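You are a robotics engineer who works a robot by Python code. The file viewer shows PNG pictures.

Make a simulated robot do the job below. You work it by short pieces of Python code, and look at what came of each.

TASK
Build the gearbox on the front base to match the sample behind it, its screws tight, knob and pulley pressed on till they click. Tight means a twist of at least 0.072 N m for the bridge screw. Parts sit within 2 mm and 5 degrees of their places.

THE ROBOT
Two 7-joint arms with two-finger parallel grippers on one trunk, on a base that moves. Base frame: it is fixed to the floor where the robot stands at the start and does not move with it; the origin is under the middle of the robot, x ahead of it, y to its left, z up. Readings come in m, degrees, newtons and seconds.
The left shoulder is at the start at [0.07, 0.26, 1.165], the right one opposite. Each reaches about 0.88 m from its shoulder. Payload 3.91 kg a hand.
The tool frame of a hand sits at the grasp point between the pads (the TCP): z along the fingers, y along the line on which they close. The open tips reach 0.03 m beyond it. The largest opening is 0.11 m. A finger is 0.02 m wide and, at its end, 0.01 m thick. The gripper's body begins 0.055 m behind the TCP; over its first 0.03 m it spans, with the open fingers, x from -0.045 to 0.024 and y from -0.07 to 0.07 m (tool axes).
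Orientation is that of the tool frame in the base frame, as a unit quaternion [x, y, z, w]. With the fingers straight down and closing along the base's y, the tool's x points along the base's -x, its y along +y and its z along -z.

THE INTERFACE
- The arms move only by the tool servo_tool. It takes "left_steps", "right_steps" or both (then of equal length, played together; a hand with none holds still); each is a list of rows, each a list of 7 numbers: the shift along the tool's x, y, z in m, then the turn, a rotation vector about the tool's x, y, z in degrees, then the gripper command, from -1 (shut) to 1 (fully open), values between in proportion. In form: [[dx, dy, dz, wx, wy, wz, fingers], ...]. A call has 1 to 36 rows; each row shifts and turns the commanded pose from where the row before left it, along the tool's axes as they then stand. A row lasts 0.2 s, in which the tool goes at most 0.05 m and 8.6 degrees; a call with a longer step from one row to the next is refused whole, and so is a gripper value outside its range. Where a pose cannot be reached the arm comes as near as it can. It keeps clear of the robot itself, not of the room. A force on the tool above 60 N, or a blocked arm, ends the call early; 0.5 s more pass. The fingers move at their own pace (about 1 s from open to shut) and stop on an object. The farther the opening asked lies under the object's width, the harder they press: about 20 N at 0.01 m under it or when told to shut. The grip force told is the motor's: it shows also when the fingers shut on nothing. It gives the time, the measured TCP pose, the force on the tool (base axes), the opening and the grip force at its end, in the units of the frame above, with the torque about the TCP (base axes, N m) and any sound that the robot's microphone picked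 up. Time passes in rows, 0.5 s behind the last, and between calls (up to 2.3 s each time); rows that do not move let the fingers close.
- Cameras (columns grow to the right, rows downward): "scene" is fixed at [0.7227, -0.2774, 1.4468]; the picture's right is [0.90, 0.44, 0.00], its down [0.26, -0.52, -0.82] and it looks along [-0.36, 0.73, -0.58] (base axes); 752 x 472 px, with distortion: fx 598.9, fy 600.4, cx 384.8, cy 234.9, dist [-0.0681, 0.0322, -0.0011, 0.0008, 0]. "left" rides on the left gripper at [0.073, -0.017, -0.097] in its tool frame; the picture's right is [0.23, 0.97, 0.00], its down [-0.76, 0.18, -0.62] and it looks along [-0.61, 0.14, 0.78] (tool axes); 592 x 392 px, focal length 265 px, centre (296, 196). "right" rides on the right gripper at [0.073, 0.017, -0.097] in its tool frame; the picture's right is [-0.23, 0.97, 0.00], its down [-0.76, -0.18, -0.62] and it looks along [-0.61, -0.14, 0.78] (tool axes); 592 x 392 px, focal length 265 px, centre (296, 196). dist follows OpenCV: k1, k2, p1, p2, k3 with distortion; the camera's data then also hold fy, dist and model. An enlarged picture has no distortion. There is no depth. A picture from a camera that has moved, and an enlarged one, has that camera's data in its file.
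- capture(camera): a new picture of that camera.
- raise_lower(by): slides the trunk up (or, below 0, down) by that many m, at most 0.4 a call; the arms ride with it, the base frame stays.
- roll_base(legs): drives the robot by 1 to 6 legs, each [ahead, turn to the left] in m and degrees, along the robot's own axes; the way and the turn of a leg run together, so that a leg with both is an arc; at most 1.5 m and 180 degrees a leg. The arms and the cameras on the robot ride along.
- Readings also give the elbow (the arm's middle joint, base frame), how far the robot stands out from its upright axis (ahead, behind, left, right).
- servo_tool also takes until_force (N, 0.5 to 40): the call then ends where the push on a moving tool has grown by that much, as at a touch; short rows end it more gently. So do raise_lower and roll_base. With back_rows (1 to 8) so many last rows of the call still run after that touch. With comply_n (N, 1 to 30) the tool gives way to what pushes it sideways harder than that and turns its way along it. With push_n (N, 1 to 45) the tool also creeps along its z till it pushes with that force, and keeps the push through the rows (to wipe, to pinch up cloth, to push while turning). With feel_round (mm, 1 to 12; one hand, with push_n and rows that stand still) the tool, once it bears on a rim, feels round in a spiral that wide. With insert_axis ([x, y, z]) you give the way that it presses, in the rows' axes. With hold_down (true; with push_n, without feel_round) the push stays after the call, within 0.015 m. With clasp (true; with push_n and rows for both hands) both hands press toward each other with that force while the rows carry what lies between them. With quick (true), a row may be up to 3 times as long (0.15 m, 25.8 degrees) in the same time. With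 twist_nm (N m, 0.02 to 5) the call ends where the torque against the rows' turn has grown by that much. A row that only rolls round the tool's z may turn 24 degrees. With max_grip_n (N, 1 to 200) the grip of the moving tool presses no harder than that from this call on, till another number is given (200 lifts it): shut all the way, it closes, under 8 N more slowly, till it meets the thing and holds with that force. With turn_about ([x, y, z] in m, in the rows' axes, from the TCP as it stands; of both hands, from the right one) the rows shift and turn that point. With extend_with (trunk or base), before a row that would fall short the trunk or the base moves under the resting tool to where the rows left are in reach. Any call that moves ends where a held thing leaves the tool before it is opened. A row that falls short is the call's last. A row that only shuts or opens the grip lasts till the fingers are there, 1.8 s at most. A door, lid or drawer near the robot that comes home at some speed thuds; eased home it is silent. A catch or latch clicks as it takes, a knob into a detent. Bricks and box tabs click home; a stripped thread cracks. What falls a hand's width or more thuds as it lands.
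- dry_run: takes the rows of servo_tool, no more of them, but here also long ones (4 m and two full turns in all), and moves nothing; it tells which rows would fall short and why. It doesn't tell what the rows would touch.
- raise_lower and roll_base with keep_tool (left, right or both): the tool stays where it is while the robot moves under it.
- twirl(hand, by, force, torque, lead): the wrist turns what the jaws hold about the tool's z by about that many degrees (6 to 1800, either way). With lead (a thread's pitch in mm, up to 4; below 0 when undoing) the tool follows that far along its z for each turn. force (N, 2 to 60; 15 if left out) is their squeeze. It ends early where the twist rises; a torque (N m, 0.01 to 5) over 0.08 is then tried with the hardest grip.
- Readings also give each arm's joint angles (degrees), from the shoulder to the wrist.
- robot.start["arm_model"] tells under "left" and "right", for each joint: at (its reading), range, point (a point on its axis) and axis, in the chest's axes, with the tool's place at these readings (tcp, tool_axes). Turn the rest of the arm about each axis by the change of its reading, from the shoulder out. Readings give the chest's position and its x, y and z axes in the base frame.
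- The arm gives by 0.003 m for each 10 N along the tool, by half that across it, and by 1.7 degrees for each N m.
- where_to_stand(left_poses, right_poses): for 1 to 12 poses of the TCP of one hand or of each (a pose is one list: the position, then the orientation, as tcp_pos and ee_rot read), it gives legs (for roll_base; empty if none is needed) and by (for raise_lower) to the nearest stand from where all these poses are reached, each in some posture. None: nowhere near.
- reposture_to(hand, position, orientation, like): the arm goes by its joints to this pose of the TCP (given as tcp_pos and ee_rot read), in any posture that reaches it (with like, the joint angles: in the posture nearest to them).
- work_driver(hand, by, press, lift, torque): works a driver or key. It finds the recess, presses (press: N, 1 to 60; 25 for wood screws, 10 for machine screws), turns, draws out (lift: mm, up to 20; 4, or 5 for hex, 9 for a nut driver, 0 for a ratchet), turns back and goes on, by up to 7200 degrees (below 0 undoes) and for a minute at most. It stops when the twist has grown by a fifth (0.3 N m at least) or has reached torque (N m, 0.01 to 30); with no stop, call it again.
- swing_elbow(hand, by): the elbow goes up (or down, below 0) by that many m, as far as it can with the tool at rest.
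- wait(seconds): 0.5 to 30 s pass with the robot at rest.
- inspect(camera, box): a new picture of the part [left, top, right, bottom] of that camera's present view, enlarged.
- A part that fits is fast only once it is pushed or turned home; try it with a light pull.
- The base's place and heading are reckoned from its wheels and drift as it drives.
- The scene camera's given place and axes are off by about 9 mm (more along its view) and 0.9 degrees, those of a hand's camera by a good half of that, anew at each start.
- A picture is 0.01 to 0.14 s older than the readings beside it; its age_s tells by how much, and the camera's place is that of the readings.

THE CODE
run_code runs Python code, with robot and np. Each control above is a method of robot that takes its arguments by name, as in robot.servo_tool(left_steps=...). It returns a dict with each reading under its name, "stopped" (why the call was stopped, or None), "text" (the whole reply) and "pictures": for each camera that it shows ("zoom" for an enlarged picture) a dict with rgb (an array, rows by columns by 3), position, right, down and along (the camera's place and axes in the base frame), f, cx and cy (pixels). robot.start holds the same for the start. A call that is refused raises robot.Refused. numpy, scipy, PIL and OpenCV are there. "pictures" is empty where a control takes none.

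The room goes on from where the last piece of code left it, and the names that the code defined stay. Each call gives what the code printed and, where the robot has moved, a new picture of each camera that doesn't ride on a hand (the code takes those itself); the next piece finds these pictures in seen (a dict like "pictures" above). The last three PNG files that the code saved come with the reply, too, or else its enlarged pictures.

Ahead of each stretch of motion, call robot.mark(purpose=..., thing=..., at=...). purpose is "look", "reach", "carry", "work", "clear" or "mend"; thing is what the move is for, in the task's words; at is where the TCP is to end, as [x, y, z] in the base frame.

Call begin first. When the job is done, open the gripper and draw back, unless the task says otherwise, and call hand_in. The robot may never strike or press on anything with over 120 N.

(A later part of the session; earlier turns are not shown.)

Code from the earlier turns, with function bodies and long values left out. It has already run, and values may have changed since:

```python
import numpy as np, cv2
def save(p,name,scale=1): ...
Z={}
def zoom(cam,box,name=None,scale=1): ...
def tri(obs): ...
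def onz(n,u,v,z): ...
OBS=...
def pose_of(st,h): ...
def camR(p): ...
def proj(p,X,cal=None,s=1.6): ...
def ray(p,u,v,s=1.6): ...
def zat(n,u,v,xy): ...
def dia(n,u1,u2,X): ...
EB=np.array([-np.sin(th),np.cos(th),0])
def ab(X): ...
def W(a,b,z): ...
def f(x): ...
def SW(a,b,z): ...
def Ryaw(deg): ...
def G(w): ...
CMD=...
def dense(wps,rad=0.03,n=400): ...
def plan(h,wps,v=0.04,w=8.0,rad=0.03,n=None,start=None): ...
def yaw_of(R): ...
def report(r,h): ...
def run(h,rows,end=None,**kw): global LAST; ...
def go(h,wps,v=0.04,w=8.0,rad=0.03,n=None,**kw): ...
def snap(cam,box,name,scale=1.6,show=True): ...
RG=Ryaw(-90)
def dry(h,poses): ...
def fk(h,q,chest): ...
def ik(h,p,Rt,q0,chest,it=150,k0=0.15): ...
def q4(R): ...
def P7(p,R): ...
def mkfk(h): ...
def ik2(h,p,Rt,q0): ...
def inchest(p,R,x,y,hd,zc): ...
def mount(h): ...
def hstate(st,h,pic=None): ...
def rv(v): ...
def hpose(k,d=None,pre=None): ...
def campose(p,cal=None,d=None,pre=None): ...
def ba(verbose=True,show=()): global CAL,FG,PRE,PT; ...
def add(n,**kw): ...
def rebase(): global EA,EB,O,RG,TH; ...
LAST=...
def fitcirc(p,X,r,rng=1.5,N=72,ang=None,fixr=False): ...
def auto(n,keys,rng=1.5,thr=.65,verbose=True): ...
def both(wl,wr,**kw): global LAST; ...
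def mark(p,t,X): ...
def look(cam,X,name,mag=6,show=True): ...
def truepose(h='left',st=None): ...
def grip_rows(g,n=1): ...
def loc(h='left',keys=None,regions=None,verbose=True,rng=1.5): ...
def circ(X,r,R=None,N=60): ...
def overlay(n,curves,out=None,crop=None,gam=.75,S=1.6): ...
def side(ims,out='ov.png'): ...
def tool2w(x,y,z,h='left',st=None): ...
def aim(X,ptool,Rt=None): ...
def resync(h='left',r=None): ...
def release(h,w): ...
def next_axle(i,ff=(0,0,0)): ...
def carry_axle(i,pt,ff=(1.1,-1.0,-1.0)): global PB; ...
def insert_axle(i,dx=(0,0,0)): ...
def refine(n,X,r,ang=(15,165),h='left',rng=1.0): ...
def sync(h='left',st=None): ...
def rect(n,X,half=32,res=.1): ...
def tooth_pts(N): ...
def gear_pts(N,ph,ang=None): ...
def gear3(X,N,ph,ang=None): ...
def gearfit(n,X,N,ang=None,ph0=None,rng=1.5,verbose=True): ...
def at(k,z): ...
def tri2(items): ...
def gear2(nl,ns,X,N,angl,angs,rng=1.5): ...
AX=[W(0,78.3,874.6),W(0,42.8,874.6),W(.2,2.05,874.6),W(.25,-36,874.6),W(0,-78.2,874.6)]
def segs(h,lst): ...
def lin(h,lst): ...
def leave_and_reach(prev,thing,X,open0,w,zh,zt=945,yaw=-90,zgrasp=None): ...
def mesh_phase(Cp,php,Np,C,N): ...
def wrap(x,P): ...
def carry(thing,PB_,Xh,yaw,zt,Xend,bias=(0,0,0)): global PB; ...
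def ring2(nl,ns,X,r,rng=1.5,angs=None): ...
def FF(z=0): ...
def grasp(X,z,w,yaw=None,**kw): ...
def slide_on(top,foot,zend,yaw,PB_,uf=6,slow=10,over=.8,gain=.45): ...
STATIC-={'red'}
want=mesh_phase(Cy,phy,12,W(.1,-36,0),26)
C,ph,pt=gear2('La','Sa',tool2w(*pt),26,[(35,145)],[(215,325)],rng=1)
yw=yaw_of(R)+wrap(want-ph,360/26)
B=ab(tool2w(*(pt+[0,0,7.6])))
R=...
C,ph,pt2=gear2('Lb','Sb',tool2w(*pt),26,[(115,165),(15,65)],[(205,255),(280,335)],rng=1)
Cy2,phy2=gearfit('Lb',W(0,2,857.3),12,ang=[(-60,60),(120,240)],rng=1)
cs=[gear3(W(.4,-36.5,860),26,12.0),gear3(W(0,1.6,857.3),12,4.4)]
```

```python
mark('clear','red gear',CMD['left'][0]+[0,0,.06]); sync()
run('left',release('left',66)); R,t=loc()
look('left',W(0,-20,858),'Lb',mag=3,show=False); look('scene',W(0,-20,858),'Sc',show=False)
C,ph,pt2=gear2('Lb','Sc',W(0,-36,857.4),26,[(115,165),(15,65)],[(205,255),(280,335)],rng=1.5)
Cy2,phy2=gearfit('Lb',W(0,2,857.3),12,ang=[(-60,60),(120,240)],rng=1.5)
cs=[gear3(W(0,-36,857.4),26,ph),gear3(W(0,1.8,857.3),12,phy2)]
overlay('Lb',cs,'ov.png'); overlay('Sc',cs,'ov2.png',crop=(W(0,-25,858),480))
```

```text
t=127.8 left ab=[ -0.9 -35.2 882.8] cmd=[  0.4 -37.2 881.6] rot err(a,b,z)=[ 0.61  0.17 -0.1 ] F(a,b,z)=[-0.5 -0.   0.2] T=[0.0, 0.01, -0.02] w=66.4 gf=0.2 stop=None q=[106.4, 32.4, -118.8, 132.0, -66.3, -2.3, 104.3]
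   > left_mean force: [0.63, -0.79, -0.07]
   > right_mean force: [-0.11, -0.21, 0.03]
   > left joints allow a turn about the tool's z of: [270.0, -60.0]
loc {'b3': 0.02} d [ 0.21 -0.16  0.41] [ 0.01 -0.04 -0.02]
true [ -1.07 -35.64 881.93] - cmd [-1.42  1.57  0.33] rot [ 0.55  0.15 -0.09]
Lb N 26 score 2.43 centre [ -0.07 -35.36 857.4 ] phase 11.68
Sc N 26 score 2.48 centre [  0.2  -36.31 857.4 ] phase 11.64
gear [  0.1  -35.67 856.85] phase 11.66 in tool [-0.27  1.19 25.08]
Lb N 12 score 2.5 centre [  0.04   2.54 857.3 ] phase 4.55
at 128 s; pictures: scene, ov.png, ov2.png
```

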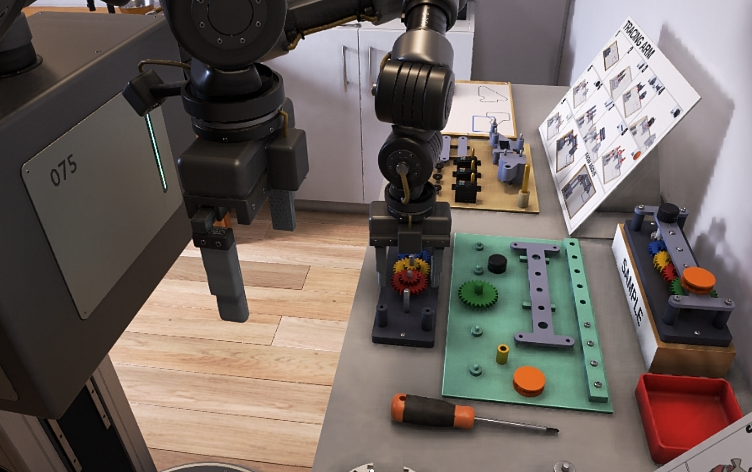

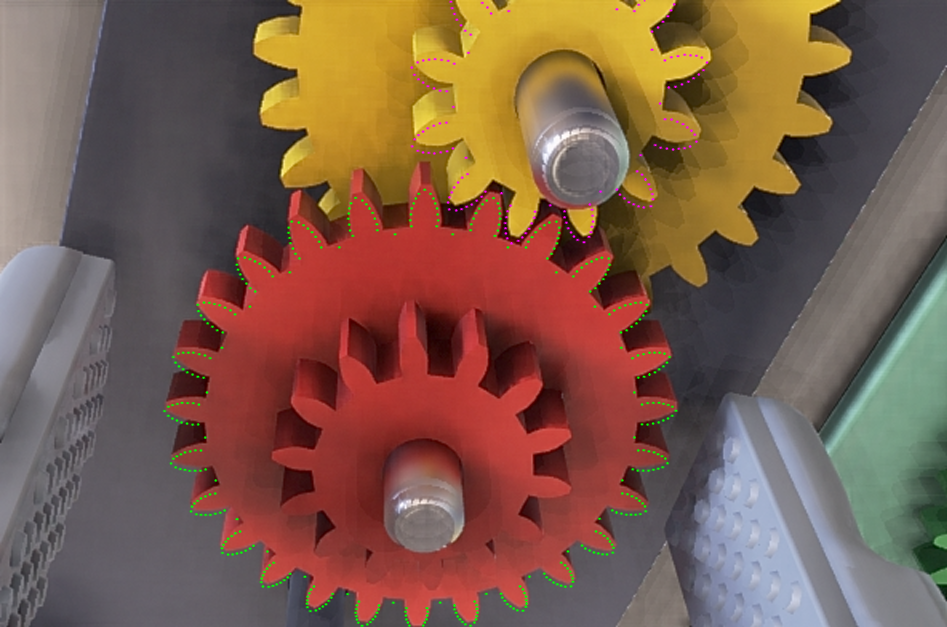

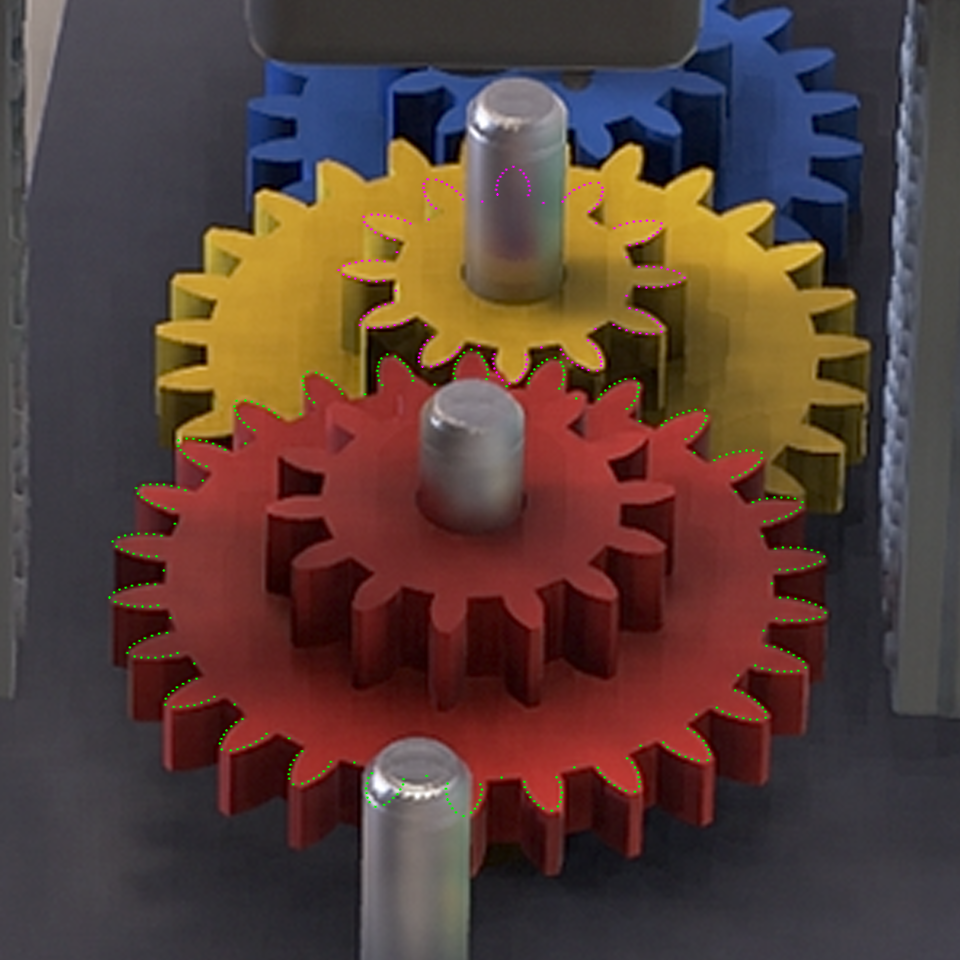

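```python
def reach(thing,X,w,zh,zt=945,yaw=-90,zgrasp=None):
    sync(); c=ab(CMD['left'][0]); a=ab(X)+.8*FF(0); Rn=Ryaw(yaw); Rc=CMD['left'][1]
    mark('reach',thing,W(a[0],a[1],zgrasp or zh))
    go('left',[(W(c[0],c[1],zt),Rc),(W(a[0],a[1],zt),Rn,G(w)),(W(a[0],a[1],zh),Rn,G(w))],rad=.025)
    return loc()
R,t=reach('long spacer',PT['spL']-EB*.001,26,889,zt=945,zgrasp=865)
look('left',at('spL',845),'La',mag=3); look('scene',W(0,-30,855),'Sa')
Cr,phr=gearfit('Sa',W(0,-36,865),14,ang=[(-40,70),(110,240)],rng=1); gearfit('Sa',W(0,-36,857.1),26,ang=[(150,255),(280,390)],rng=1)
```

```text
t=130.3 left ab=[ 185.9 -151.7  890.6] cmd=[ 183.8 -150.4  889. ] rot err(a,b,z)=[ 0.    0.   -0.03] F(a,b,z)=[-0.7 -0.4 -0.1] T=[0.01, 0.0, 0.04] w=26.3 gf=0.0 stop=None q=[103.6, 9.1, -120.0, 79.5, -64.8, 18.1, 74.2]
   > left joints allow a turn about the tool's z of: [260.0, -100.0]
loc {'b4': 0.06, 'bRf': 0.02, 'bRb': 0.02} d [-0.4   0.07 -0.23] [-0.    0.    0.02]
true [ 185.14 -152.09  890.19] - cmd [ 1.37 -1.7   1.19] rot [-0.06  0.01 -0.03]
Sa N 14 score 2.34 centre [  0.13 -35.81 865.  ] phase 10.62
Sa N 26 score 2.36 centre [  0.14 -35.94 857.1 ] phase 11.66
at 130 s; pictures: scene, La.png, Sa.png
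```

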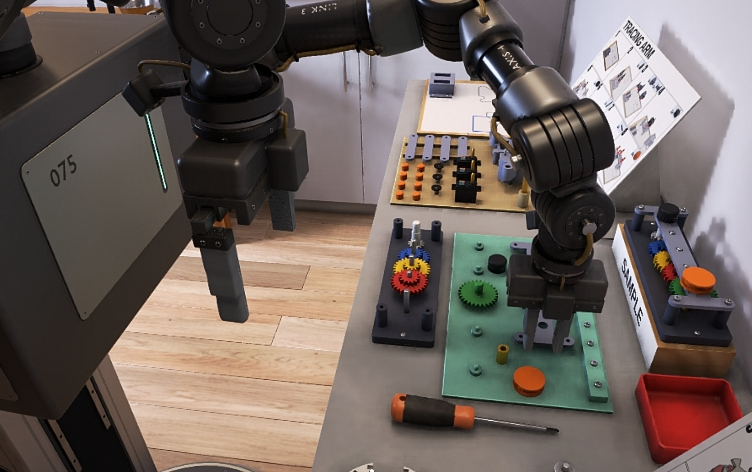

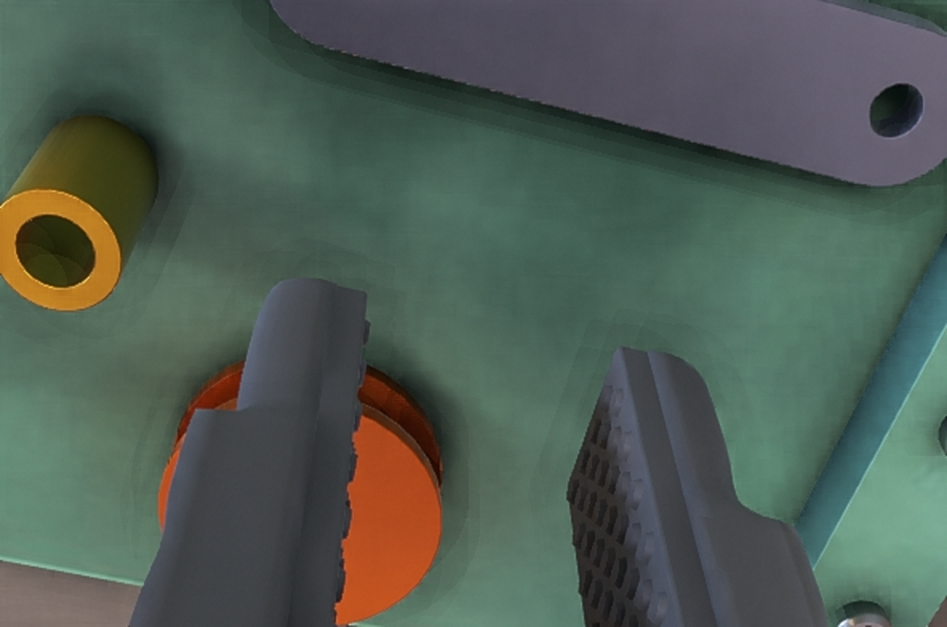

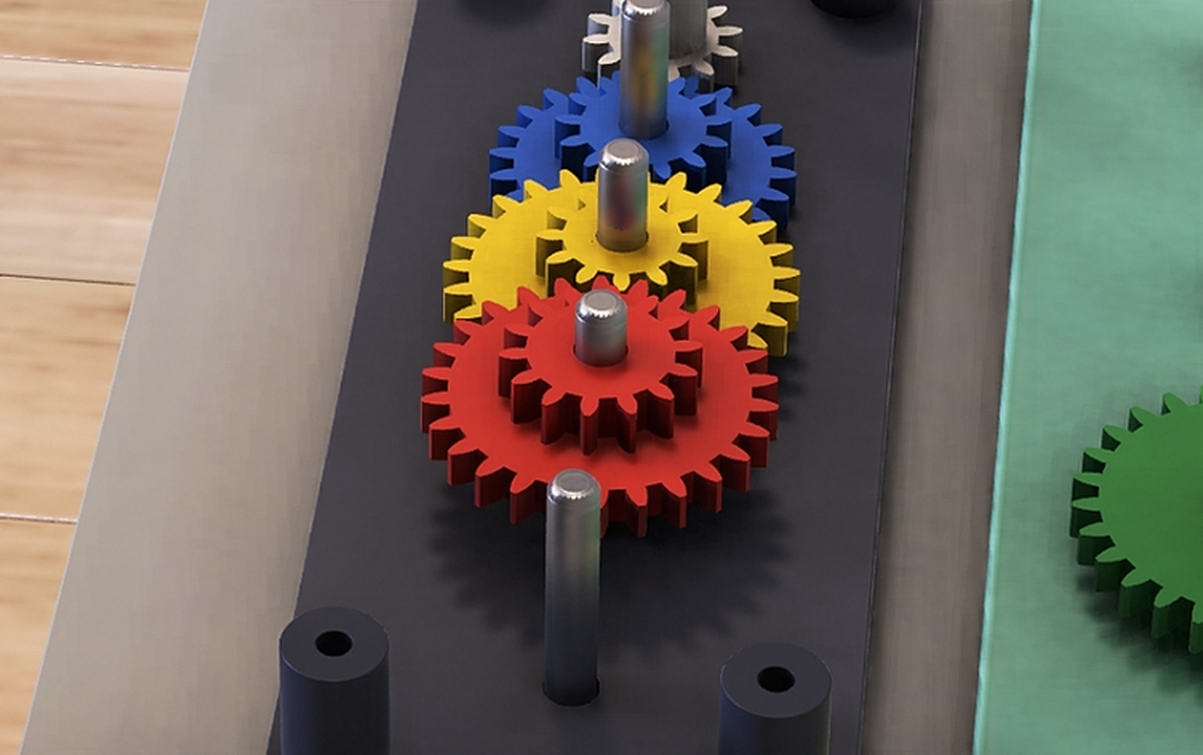

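```python
X=onz('La',55.7,250.7,.8493); print(ab(X))
look('left',X,'La',mag=5); look('scene',X,'Sa')
C,pt=ring2('La','Sa',X,4.36); PT['spL']=C; STATIC-={'spL'}; OBS_OLD={k:OBS.pop(k) for k in ['spL']}
print(fitcirc(Z['Sa'],PT['pulley'],20))
print(ab(PT['pulley']))
```

```text
[ 136.2754 -150.7842  849.3   ]
[(array([ 136.24, -150.94,  849.3 ]), np.float64(4.42), np.float64(1.0)), (array([ 136.03, -150.9 ,  849.3 ]), np.float64(4.36), np.float64(1.0))]
ring [ 136.13 -150.92  849.29] in tool [  1.17 -49.    40.91]
None
[ 169.5559 -189.4263  839.3768]
at 130 s; pictures: La.png, Sa.png
```

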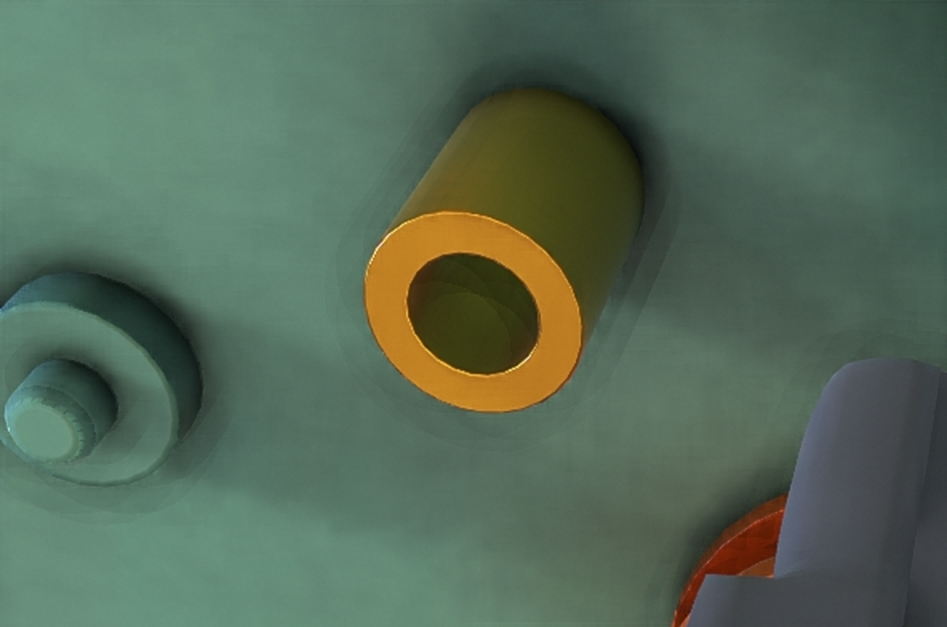

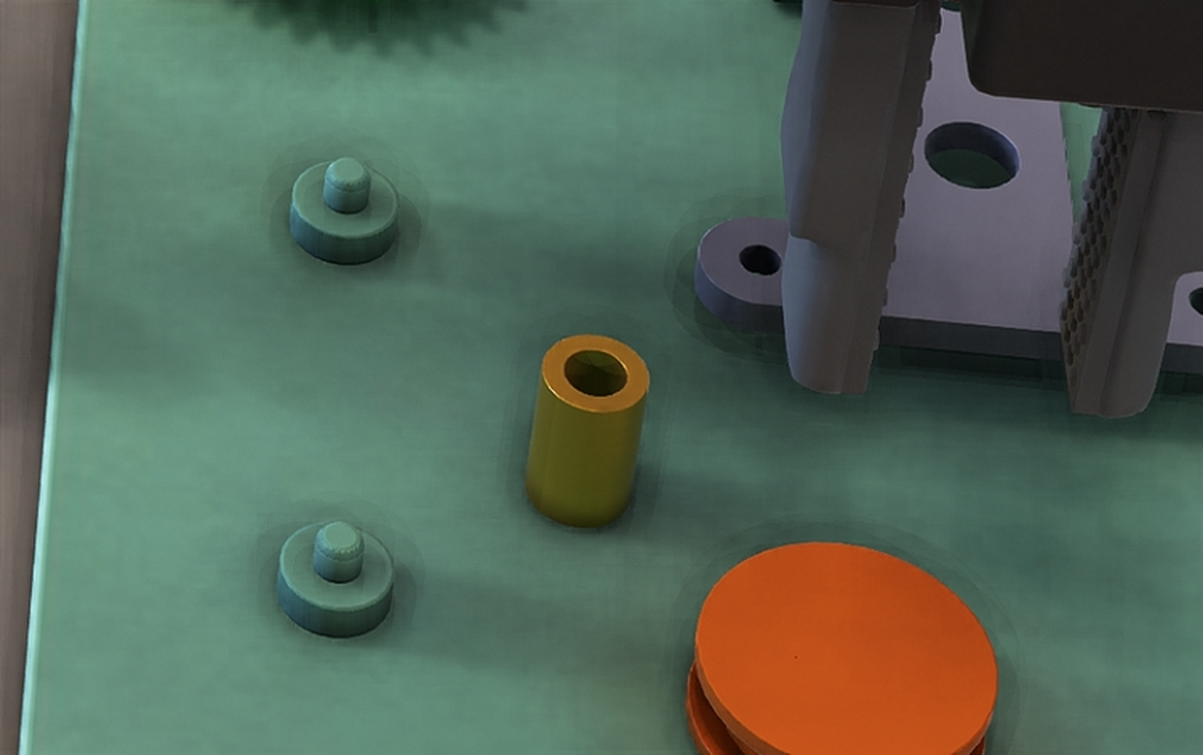

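```python
sync(); a=ab(PT['spL'])+.6*FF(); mark('mend','long spacer',W(a[0],a[1]-1,865))
r1,e1=plan('left',[(W(a[0],a[1]-1,891),RG,G(28))],v=.02)
r2,e2=plan('left',[(W(a[0],a[1]-1,865),RG,G(28))],v=.012,start=e1); e2[2]=-1.
run('left',r1+r2+grip_rows(-1),e2); R,t=loc()
look('left',PT['spL'],'La',mag=5,show=False); look('scene',PT['spL'],'Sa',show=False)
g=R.T@(PT['spL']-t)*1000; C,pt=ring2('La','Sa',tool2w(g[0],-.2,g[2]),4.36)
assert LAST['left_gripper_width']>.013
AX[4]=W(0,-77.8,874.6)
R,t=carry('long spacer',pt+[0,0,24.3],AX[4]+[0,0,.008],-90,955,W(0,-78,833.5))
look('left',tool2w(0,0,26),'La',mag=4); look('scene',tool2w(0,0,30),'Sa')
C,pt=ring2('La','Sa',tool2w(*pt),4.36)
```

```text
t=133.2 left ab=[ 136.  -153.1  864.7] cmd=[ 136.3 -152.6  865. ] rot err(a,b,z)=[ 0.13 -0.19 -0.03] F(a,b,z)=[ 0.8 -0.2  0.3] T=[-0.03, 0.0, 0.0] w=13.1 gf=19.9 stop=None q=[102.0, 12.1, -118.4, 92.4, -63.7, 10.5, 83.1]
   > left joints allow a turn about the tool's z of: [260.0, -90.0]
loc {'bRf': 0.04, 'b4': 0.04, 'bRb': 0.02} d [-0.03  0.38 -0.68] [-0.01  0.02 -0.01]
true [ 136.24 -152.73  864.54] - cmd [-0.08 -0.08 -0.46] rot [ 0.03 -0.19 -0.05]
[(array([ 136.19, -151.18,  849.29]), np.float64(4.4), np.float64(0.97)), (array([ 136.1 , -150.8 ,  849.29]), np.float64(4.37), np.float64(0.94))]
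ring [ 136.11 -151.02  849.52] in tool [ 1.7  -0.18 15.02]
t=135.5 left ab=[  0.4 -76.9 921.4] cmd=[  0.4 -80.3 921.9] rot err(a,b,z)=[-0.19 -0.13 -0.03] F(a,b,z)=[-0.4 -0.1  0.2] T=[-0.02, -0.07, 0.0] w=13.1 gf=20.1 stop=None q=[109.9, 26.8, -113.2, 131.7, -67.9, 4.3, 105.4]
   > left joints allow a turn about the tool's z of: [270.0, -60.0]
loc {'PRf': 0.03, 'bRf': 0.04, 'b4': 0.01, 'bRb': 0.05, 'b3': 0.03} d [ 0.01 -0.23  0.16] [0.01 0.07 0.01]
true [  0.06 -77.71 921.05] - cmd [-0.34  2.54 -0.87] rot [-0.1   0.02 -0.03]
[(array([ -0.07, -76.02, 906.03]), np.float64(4.36), np.float64(0.94)), (array([ -0.25, -75.82, 906.03]), np.float64(4.37), np.float64(1.0))]
ring [ -0.16 -75.95 906.15] in tool [ 1.78 -0.22 14.9 ]
at 136 s; pictures: scene, La.png, Sa.png
```

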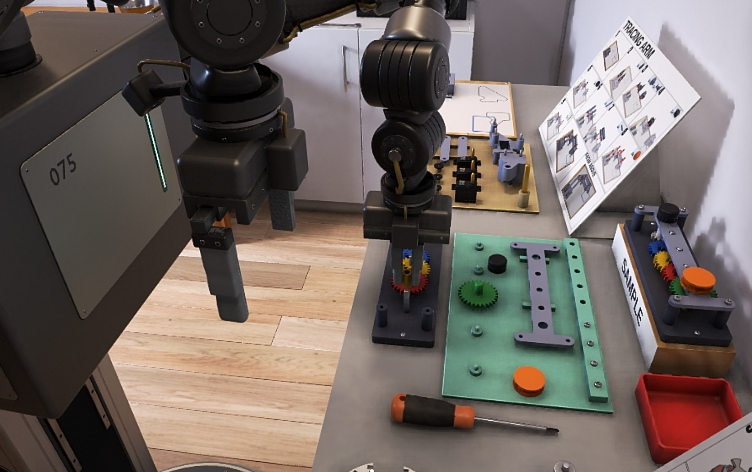

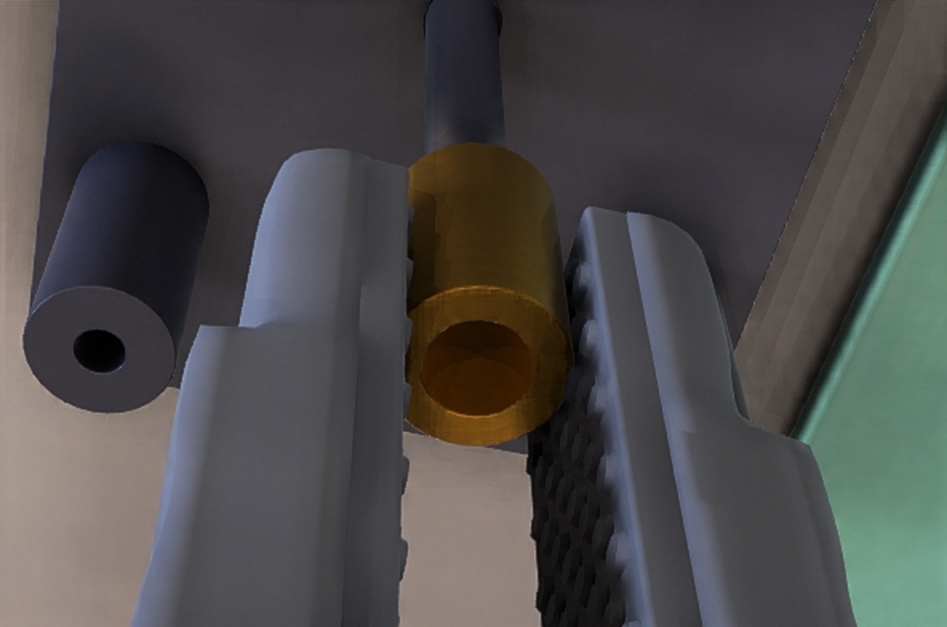

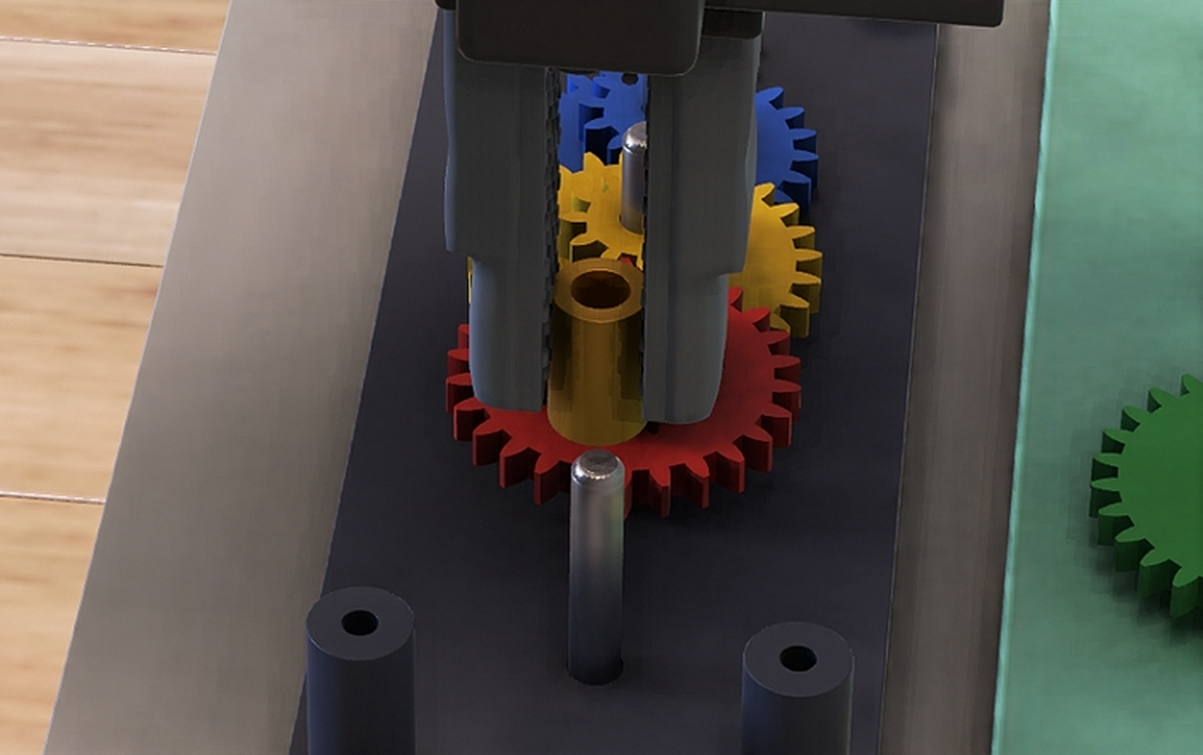

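```python
R,t=slide_on(AX[4],(0,-78),833.5,-90,pt+[0,0,24.3],slow=5,over=.5)
B=ab(tool2w(*(pt+[0,0,24.3])))
if B[2]<835.5:
    R,t=leave_and_reach('long spacer','green gear',PT['green'],24,26,897,zt=945,yaw=-90,zgrasp=872)
    look('left',at('green',842),'La',mag=3); look('scene',W(0,-50,855),'Sa')
    Cr,phr=gearfit('Sa',W(0,-36,865),14,ang=[(-40,70),(110,240)],rng=1); Cg,phg=gearfit('La',at('green',838.9),28,ang=[(30,150)],rng=1)
```

```text
t=139.1 left ab=[ -0.2 -79.4 873.4] cmd=[  0.2 -79.  872.2] rot err(a,b,z)=[-0.16  0.03 -0.03] F(a,b,z)=[-0.9  0.3 -1. ] T=[0.01, 0.03, 0.0] w=13.1 gf=19.9 stop=None q=[103.5, 25.3, -116.5, 129.1, -66.3, -3.0, 103.5]
   > left joints allow a turn about the tool's z of: [270.0, -70.0]
loc {'PRf': 0.02, 'bRf': 0.04, 'b4': 0.03} d [-0.15  0.27  0.57] [ 0.01 -0.01  0.05]
true [  0.23 -80.29 873.08] - cmd [ 0.04 -1.28  0.88] rot [-0.12  0.03 -0.01]
bottom [ -0.   -78.59 833.87]
t=139.9 left ab=[ -0.  -79.4 873.2] cmd=[  0.2 -80.3 873.1] rot err(a,b,z)=[-0.04  0.   -0.03] F(a,b,z)=[ 0.5 -0.1  0.9] T=[0.0, 0.01, -0.03] w=24.6 gf=0.0 stop=None q=[103.4, 25.3, -116.5, 129.0, -66.3, -3.0, 103.5]
   > left_mean force: [0.02, 0.19, -0.13]
   > right_mean force: [-0.06, 0.03, -0.46]
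   > left joints allow a turn about the tool's z of: [270.0, -70.0]
t=142.0 left ab=[103.1 -30.3 897.2] cmd=[103.6 -30.2 897. ] rot err(a,b,z)=[ 0.28  0.2  -0.19] F(a,b,z)=[-0.2  0.2 -1.1] T=[0.03, -0.02, 0.01] w=25.2 gf=0.2 stop=None q=[107.4, 31.1, -118.8, 109.2, -67.1, 7.8, 79.1]
   > left joints allow a turn about the tool's z of: [250.0, -90.0]
loc {'b1': 0.06, 'b2': 0.02, 'PRb': 0.12, 'b3': 0.03, 'b4': 0.02, 'PRf': 0.03, 'bRb': 0.02} d [-0.58  0.17 -0.22] [ 0.05 -0.03 -0.06]
true [102.66 -29.88 897.1 ] - cmd [-0.95  0.35  0.1 ] rot [ 0.32  0.18 -0.12]
Sa N 14 score 2.36 centre [  0.04 -35.88 865.  ] phase 10.62
La N 28 score 2.38 centre [103.86 -30.54 838.9 ] phase 5.71
at 142 s; pictures: scene, La.png, Sa.png
```

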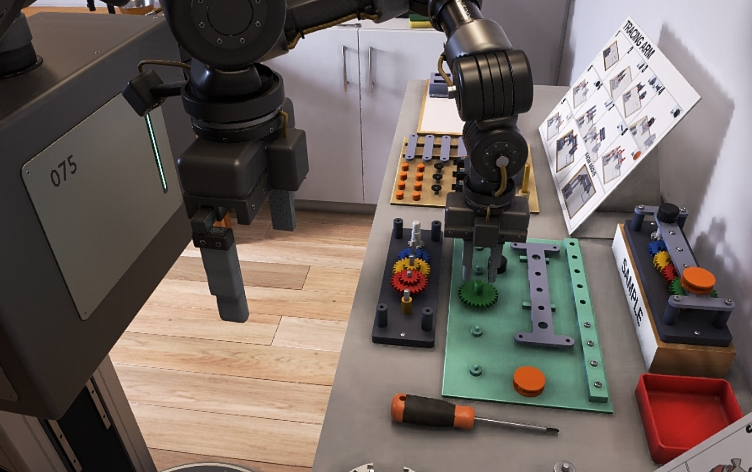

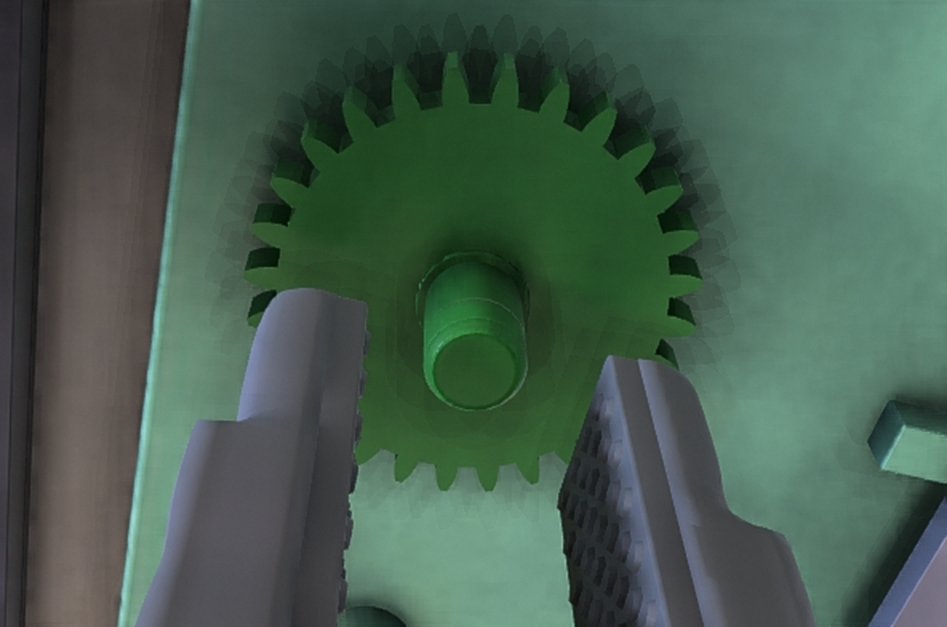

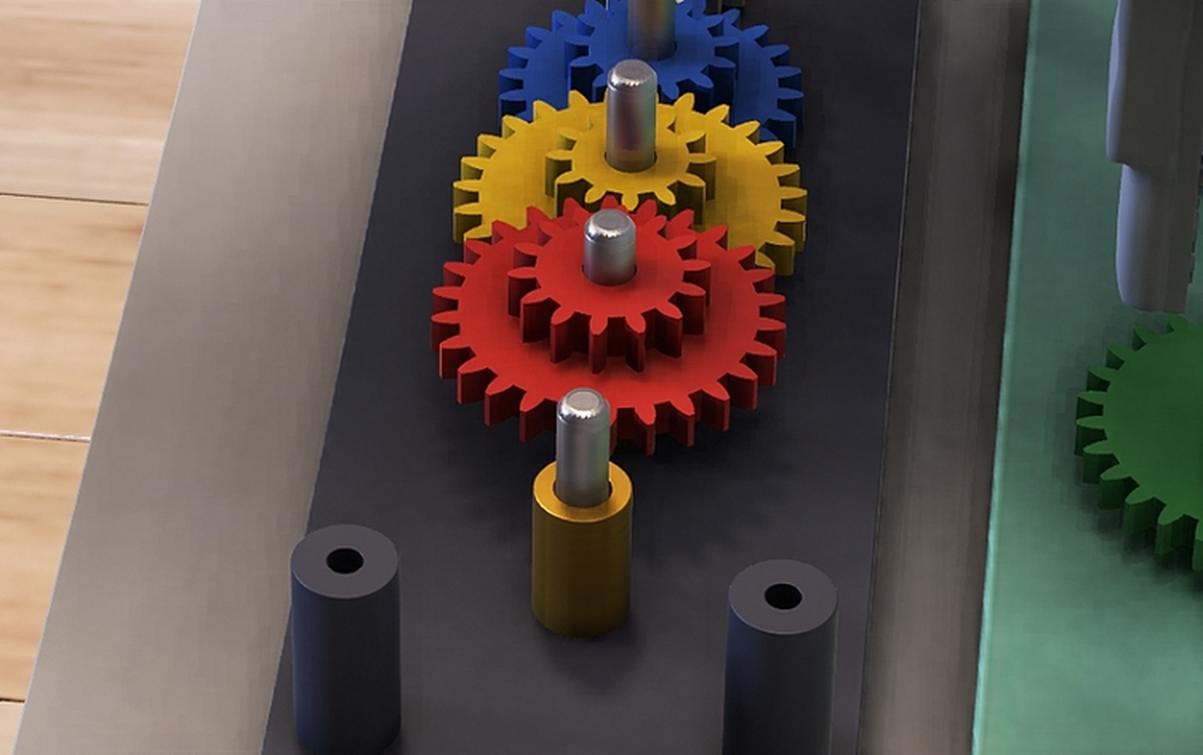

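```python
AX[4]=onz('Sa',584.7,400.7,.8746); print(ab(AX[4]))
R,t=grasp(Cg,872,23,yaw=-90)
look('left',at('green',840),'La',mag=3,show=False); look('scene',at('green',840),'Sa',show=False)
C,ph,pt=gear2('La','Sa',Cg,28,[(25,155)],[(205,335)],rng=1.5); print('yaw',yaw_of(R))
want=mesh_phase(Cr,phr,14,W(0,-78,0),28); yw=yaw_of(R)+wrap(want-ph,360/28); print(want,yw)
assert LAST['left_gripper_width']>.01 and np.abs(pt[:2]).max()<3
R,t=carry('green gear',pt+[0,0,7.6],AX[4]+[0,0,.009],yw,955,W(0,-78,857.7))
look('left',tool2w(0,0,33),'La',mag=3); look('scene',tool2w(0,0,35),'Sa')
C,ph,pt=gear2('La','Sa',tool2w(*pt),28,[(25,155)],[(205,335)],rng=1); print('yaw',yaw_of(R))
```

```text
[  0.1374 -77.9921 874.6   ]
t=144.0 left ab=[104.7 -30.7 871. ] cmd=[103.6 -30.4 872. ] rot err(a,b,z)=[-0.32  0.05 -0.03] F(a,b,z)=[0.2 0.9 0. ] T=[0.03, 0.02, 0.01] w=11.9 gf=19.8 stop=None q=[104.1, 30.8, -119.3, 107.6, -65.5, 5.3, 78.1]
   > left joints allow a turn about the tool's z of: [250.0, -90.0]
loc {'b1': 0.05, 'b2': 0.02, 'b3': 0.03, 'b4': 0.05, 'PRf': 0.03} d [ 0.31 -0.13  0.4 ] [ 0.02  0.07 -0.02]
true [104.78 -31.41 871.4 ] - cmd [ 1.21 -1.03 -0.6 ] rot [-0.2   0.12 -0.07]
La N 28 score 2.31 centre [104.65 -30.51 838.9 ] phase 5.52
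Sa N 28 score 2.5 centre [104.33 -30.59 838.9 ] phase 5.89
gear [104.49 -30.53 838.87] phase 5.7 in tool [ 1.   -0.22 32.53]
yaw -90.07026828650449
7.459314427268687 -88.31557784311087
t=146.1 left ab=[  0.6 -77.2 926.5] cmd=[  0.7 -79.4 923.7] rot err(a,b,z)=[-0.28 -0.2   0.09] F(a,b,z)=[-0.4  0.6 -0.7] T=[-0.01, 0.01, 0.0] w=11.9 gf=19.9 stop=None q=[110.2, 27.0, -112.2, 131.9, -68.6, 5.0, 107.4]
   > left joints allow a turn about the tool's z of: [280.0, -60.0]
loc {'PRf': 0.02, 'bRf': 0.02, 'b4': 0.02, 'bRb': 0.03, 'b3': 0.01, 'pulley': 0.06} d [ 0.43 -0.12 -0.65] [0.03 0.07 0.03]
true [  0.67 -78.42 924.65] - cmd [0.02 1.   0.92] rot [-0.16 -0.07  0.12]
La N 28 score 1.97 centre [  0.58 -77.5  892.12] phase 7.35
Sa N 28 score 2.36 centre [  0.36 -77.58 892.12] phase 7.88
gear [  0.47 -77.53 892.1 ] phase 7.61 in tool [ 0.99 -0.22 32.55]
yaw -88.19279016817835
at 146 s; pictures: scene, La.png, Sa.png
```

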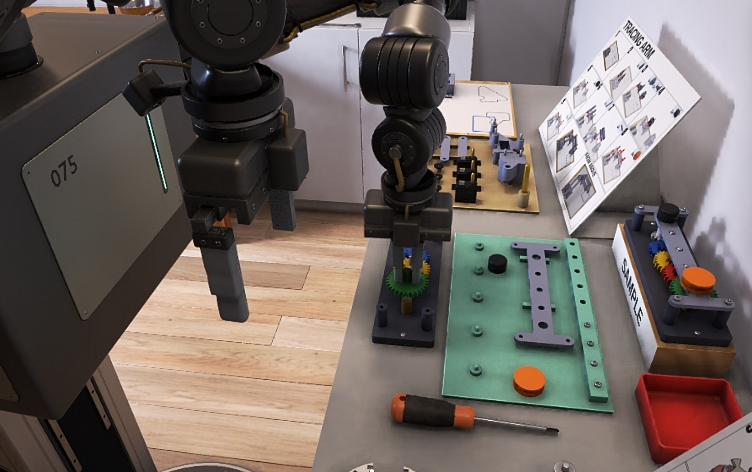

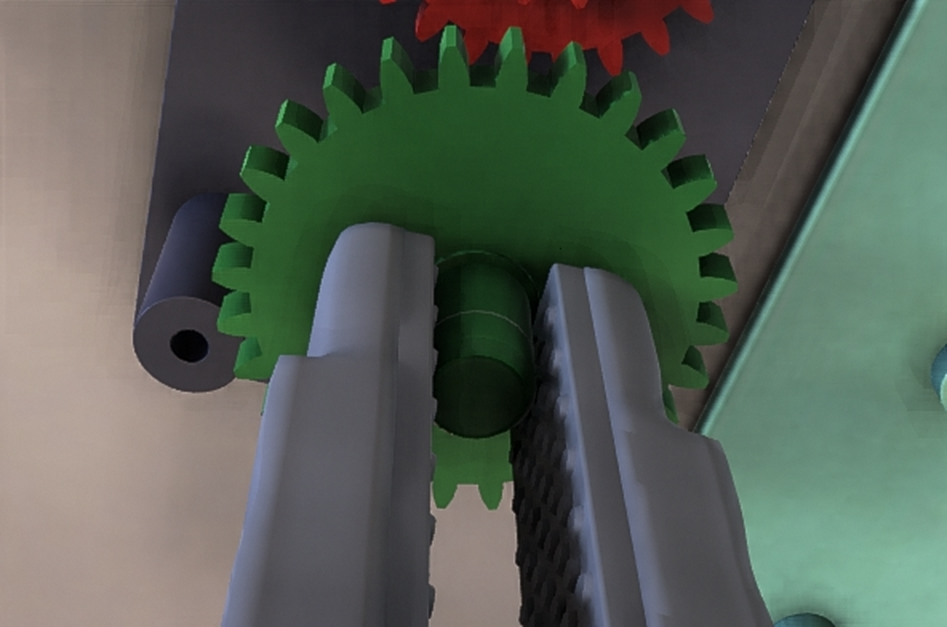

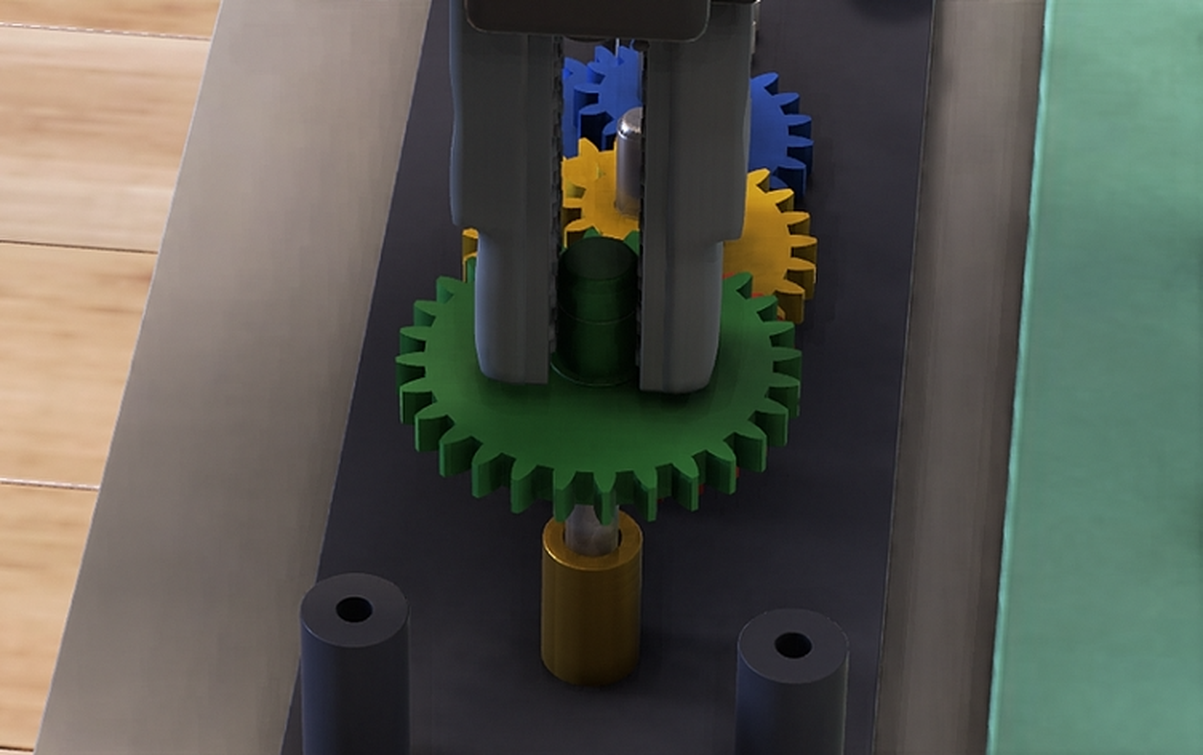

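```python
yw=yaw_of(R)+wrap(want-ph,360/28)
R,t=slide_on(AX[4],(0,-78.3),857.6,yw,pt+[0,0,7.6],over=.6,uf=4)
look('left',W(0,-60,865),'Lb',mag=3); look('scene',W(0,-65,862),'Sb')
C,ph,pt2=gear2('Lb','Sb',W(0,-78,865.1),28,[(110,165),(15,70)],[(195,345)],rng=1.5)
```

```text
t=149.5 left ab=[  1.1 -78.7 898.4] cmd=[  0.4 -79.1 897.1] rot err(a,b,z)=[-0.18 -0.14  0.12] F(a,b,z)=[ 0.3  0.5 -0.3] T=[-0.04, 0.0, -0.03] w=11.9 gf=19.7 stop=stopped in row 13 (left hand): the force on the tool changed by as much as was asked; the commanded pose now lies on the row's line, as far along as the tool got q=[106.8, 26.0, -114.8, 130.6, -67.1, 0.4, 106.6]
   > left joints allow a turn about the tool's z of: [270.0, -60.0]
   > stopped in row 13 (left hand): the force on the tool changed by as much as was asked; the commanded pose now lies on the row's line, as far along as the tool got
loc {'PRf': 0.01, 'bRf': 0.01, 'b4': 0.01, 'bRb': 0.01} d [-0.65 -0.34 -0.44] [-0.02  0.07  0.  ]
true [  0.29 -79.79 897.4 ] - cmd [-0.09 -0.65  0.26] rot [-0.19 -0.04  0.11]
bottom [  0.08 -78.94 857.25]
Lb N 28 score 2.42 centre [  0.12 -78.83 865.1 ] phase 7.25
Sb N 28 score 2.74 centre [ -0.05 -79.26 865.1 ] phase 7.69
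gear [  0.04 -78.97 864.86] phase 7.47 in tool [ 0.93 -0.25 32.54]
at 150 s; pictures: scene, Lb.png, Sb.png
```

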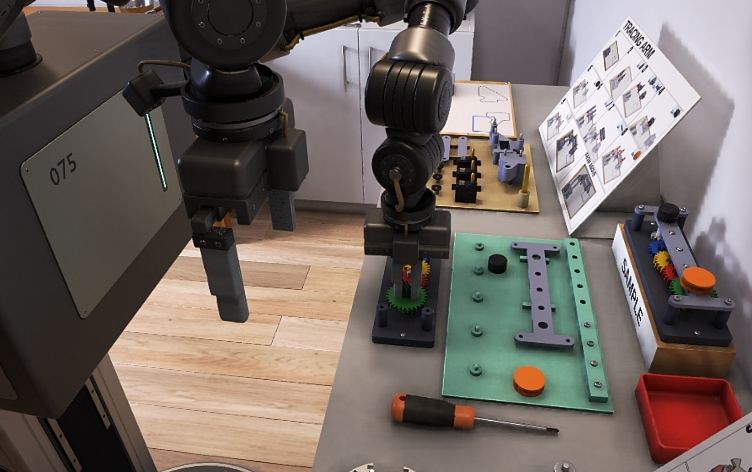

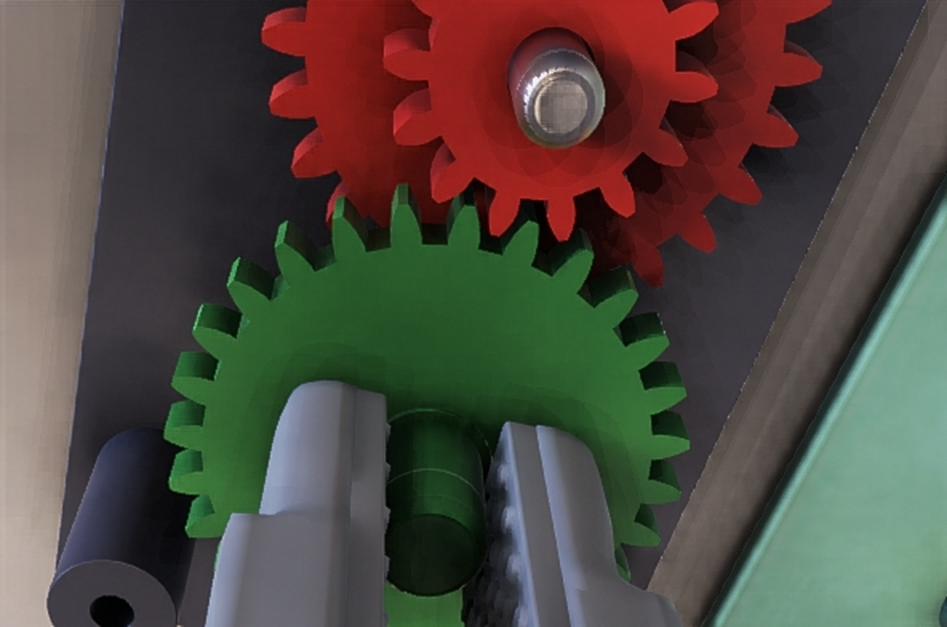

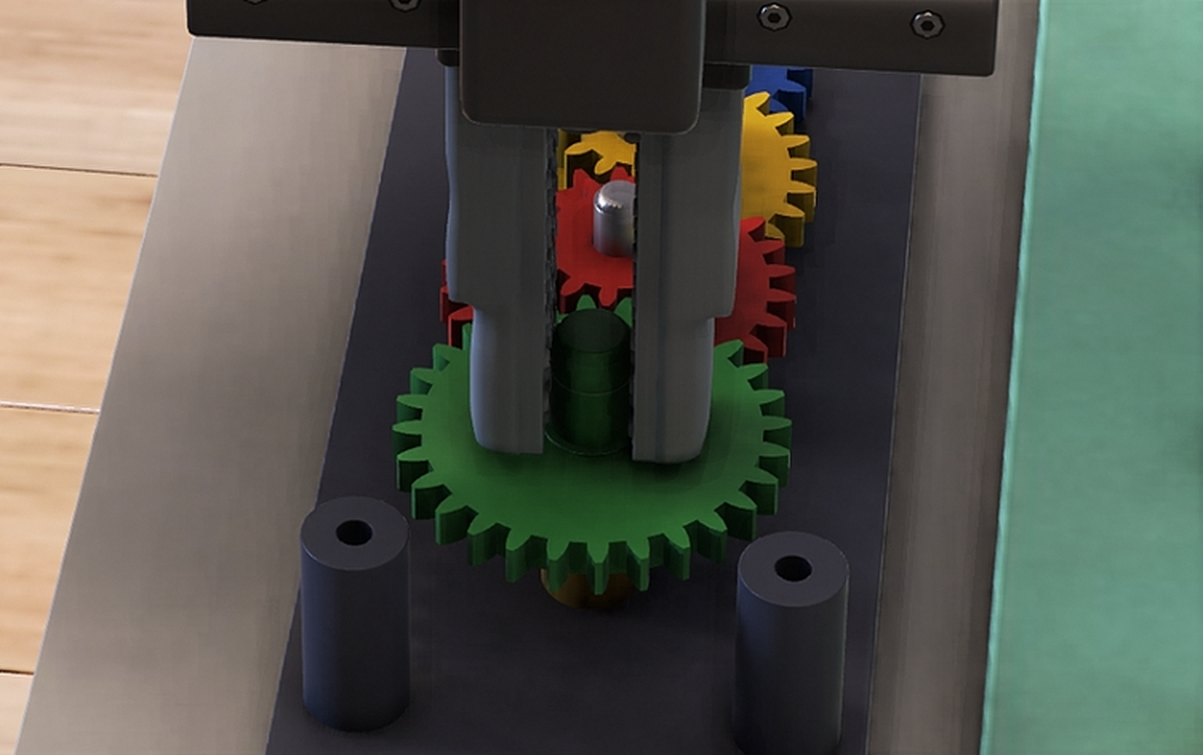

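```python
sync(); c=ab(CMD['left'][0]); Rc=CMD['left'][1]
mark('clear','green gear',W(c[0],c[1],950)); run('left',release('left',26))
BK=['bLf','bLb','bRf','bRb']; Bc=np.mean([PT[k] for k in BK],0); d=ab(PT['b0'])-ab(PT['b4']); byaw=np.degrees(np.arctan2(-d[0],d[1])); print(ab(Bc),byaw)
a=ab(Bc); Rp=Ryaw(-270+byaw)
wps=[(W(c[0],c[1],945),Rc),(W(70,-55,960),Ryaw(-150),G(36)),(W(140,-30,955),Ryaw(-215),G(42)),(W(a[0],a[1],925),Rp,G(42)),(W(a[0],a[1],888),Rp,G(42))]
rows,end=plan('left',wps,rad=.025,w=8.3); print(len(rows),robot.dry_run(left_steps=rows)['text'])
mark('reach','bridge',W(a[0],a[1],861)); run('left',rows,end)
R,t=loc(); snap('left',None,'Lf',2); look('scene',W(0,40,870),'Sa'); look('scene',W(0,-50,870),'Sb')
```

```text
t=150.1 left ab=[  1.3 -78.6 898.2] cmd=[  0.3 -79.8 897.4] rot err(a,b,z)=[ 0.09 -0.03  0.02] F(a,b,z)=[0.1 1.1 0.4] T=[0.02, 0.03, -0.01] w=25.7 gf=0.1 stop=None q=[106.7, 26.0, -114.8, 130.6, -67.1, 0.4, 106.5]
   > left_mean force: [-0.06, 0.27, 0.2]
   > right_mean force: [0.23, 0.24, 0.09]
   > left joints allow a turn about the tool's z of: [270.0, -60.0]
[195.7887 -10.5604 839.329 ] -0.8648133219936485
27 every row is in reach
t=156.0 left ab=[195.1 -11.5 889.8] cmd=[195.8 -10.6 888. ] rot err(a,b,z)=[ 0.29 -0.22 -0.06] F(a,b,z)=[-0.4  0.4 -0.3] T=[0.01, -0.03, 0.0] w=42.0 gf=0.1 stop=None q=[106.3, 24.8, -126.0, 84.9, -62.4, 16.9, -118.1]
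   > left joints allow a turn about the tool's z of: [60.0, -300.0]
loc {'b3': 0.03, 'b2': 0.01, 'b1': 0.01, 'b0': 0.03} d [-0.29  0.19 -0.53] [-0.03 -0.   -0.  ]
true [195.06 -11.8  888.81] - cmd [-0.73 -1.24  0.81] rot [ 0.29 -0.21 -0.13]
at 156 s; pictures: scene, Lf.png, Sa.png, Sb.png
```

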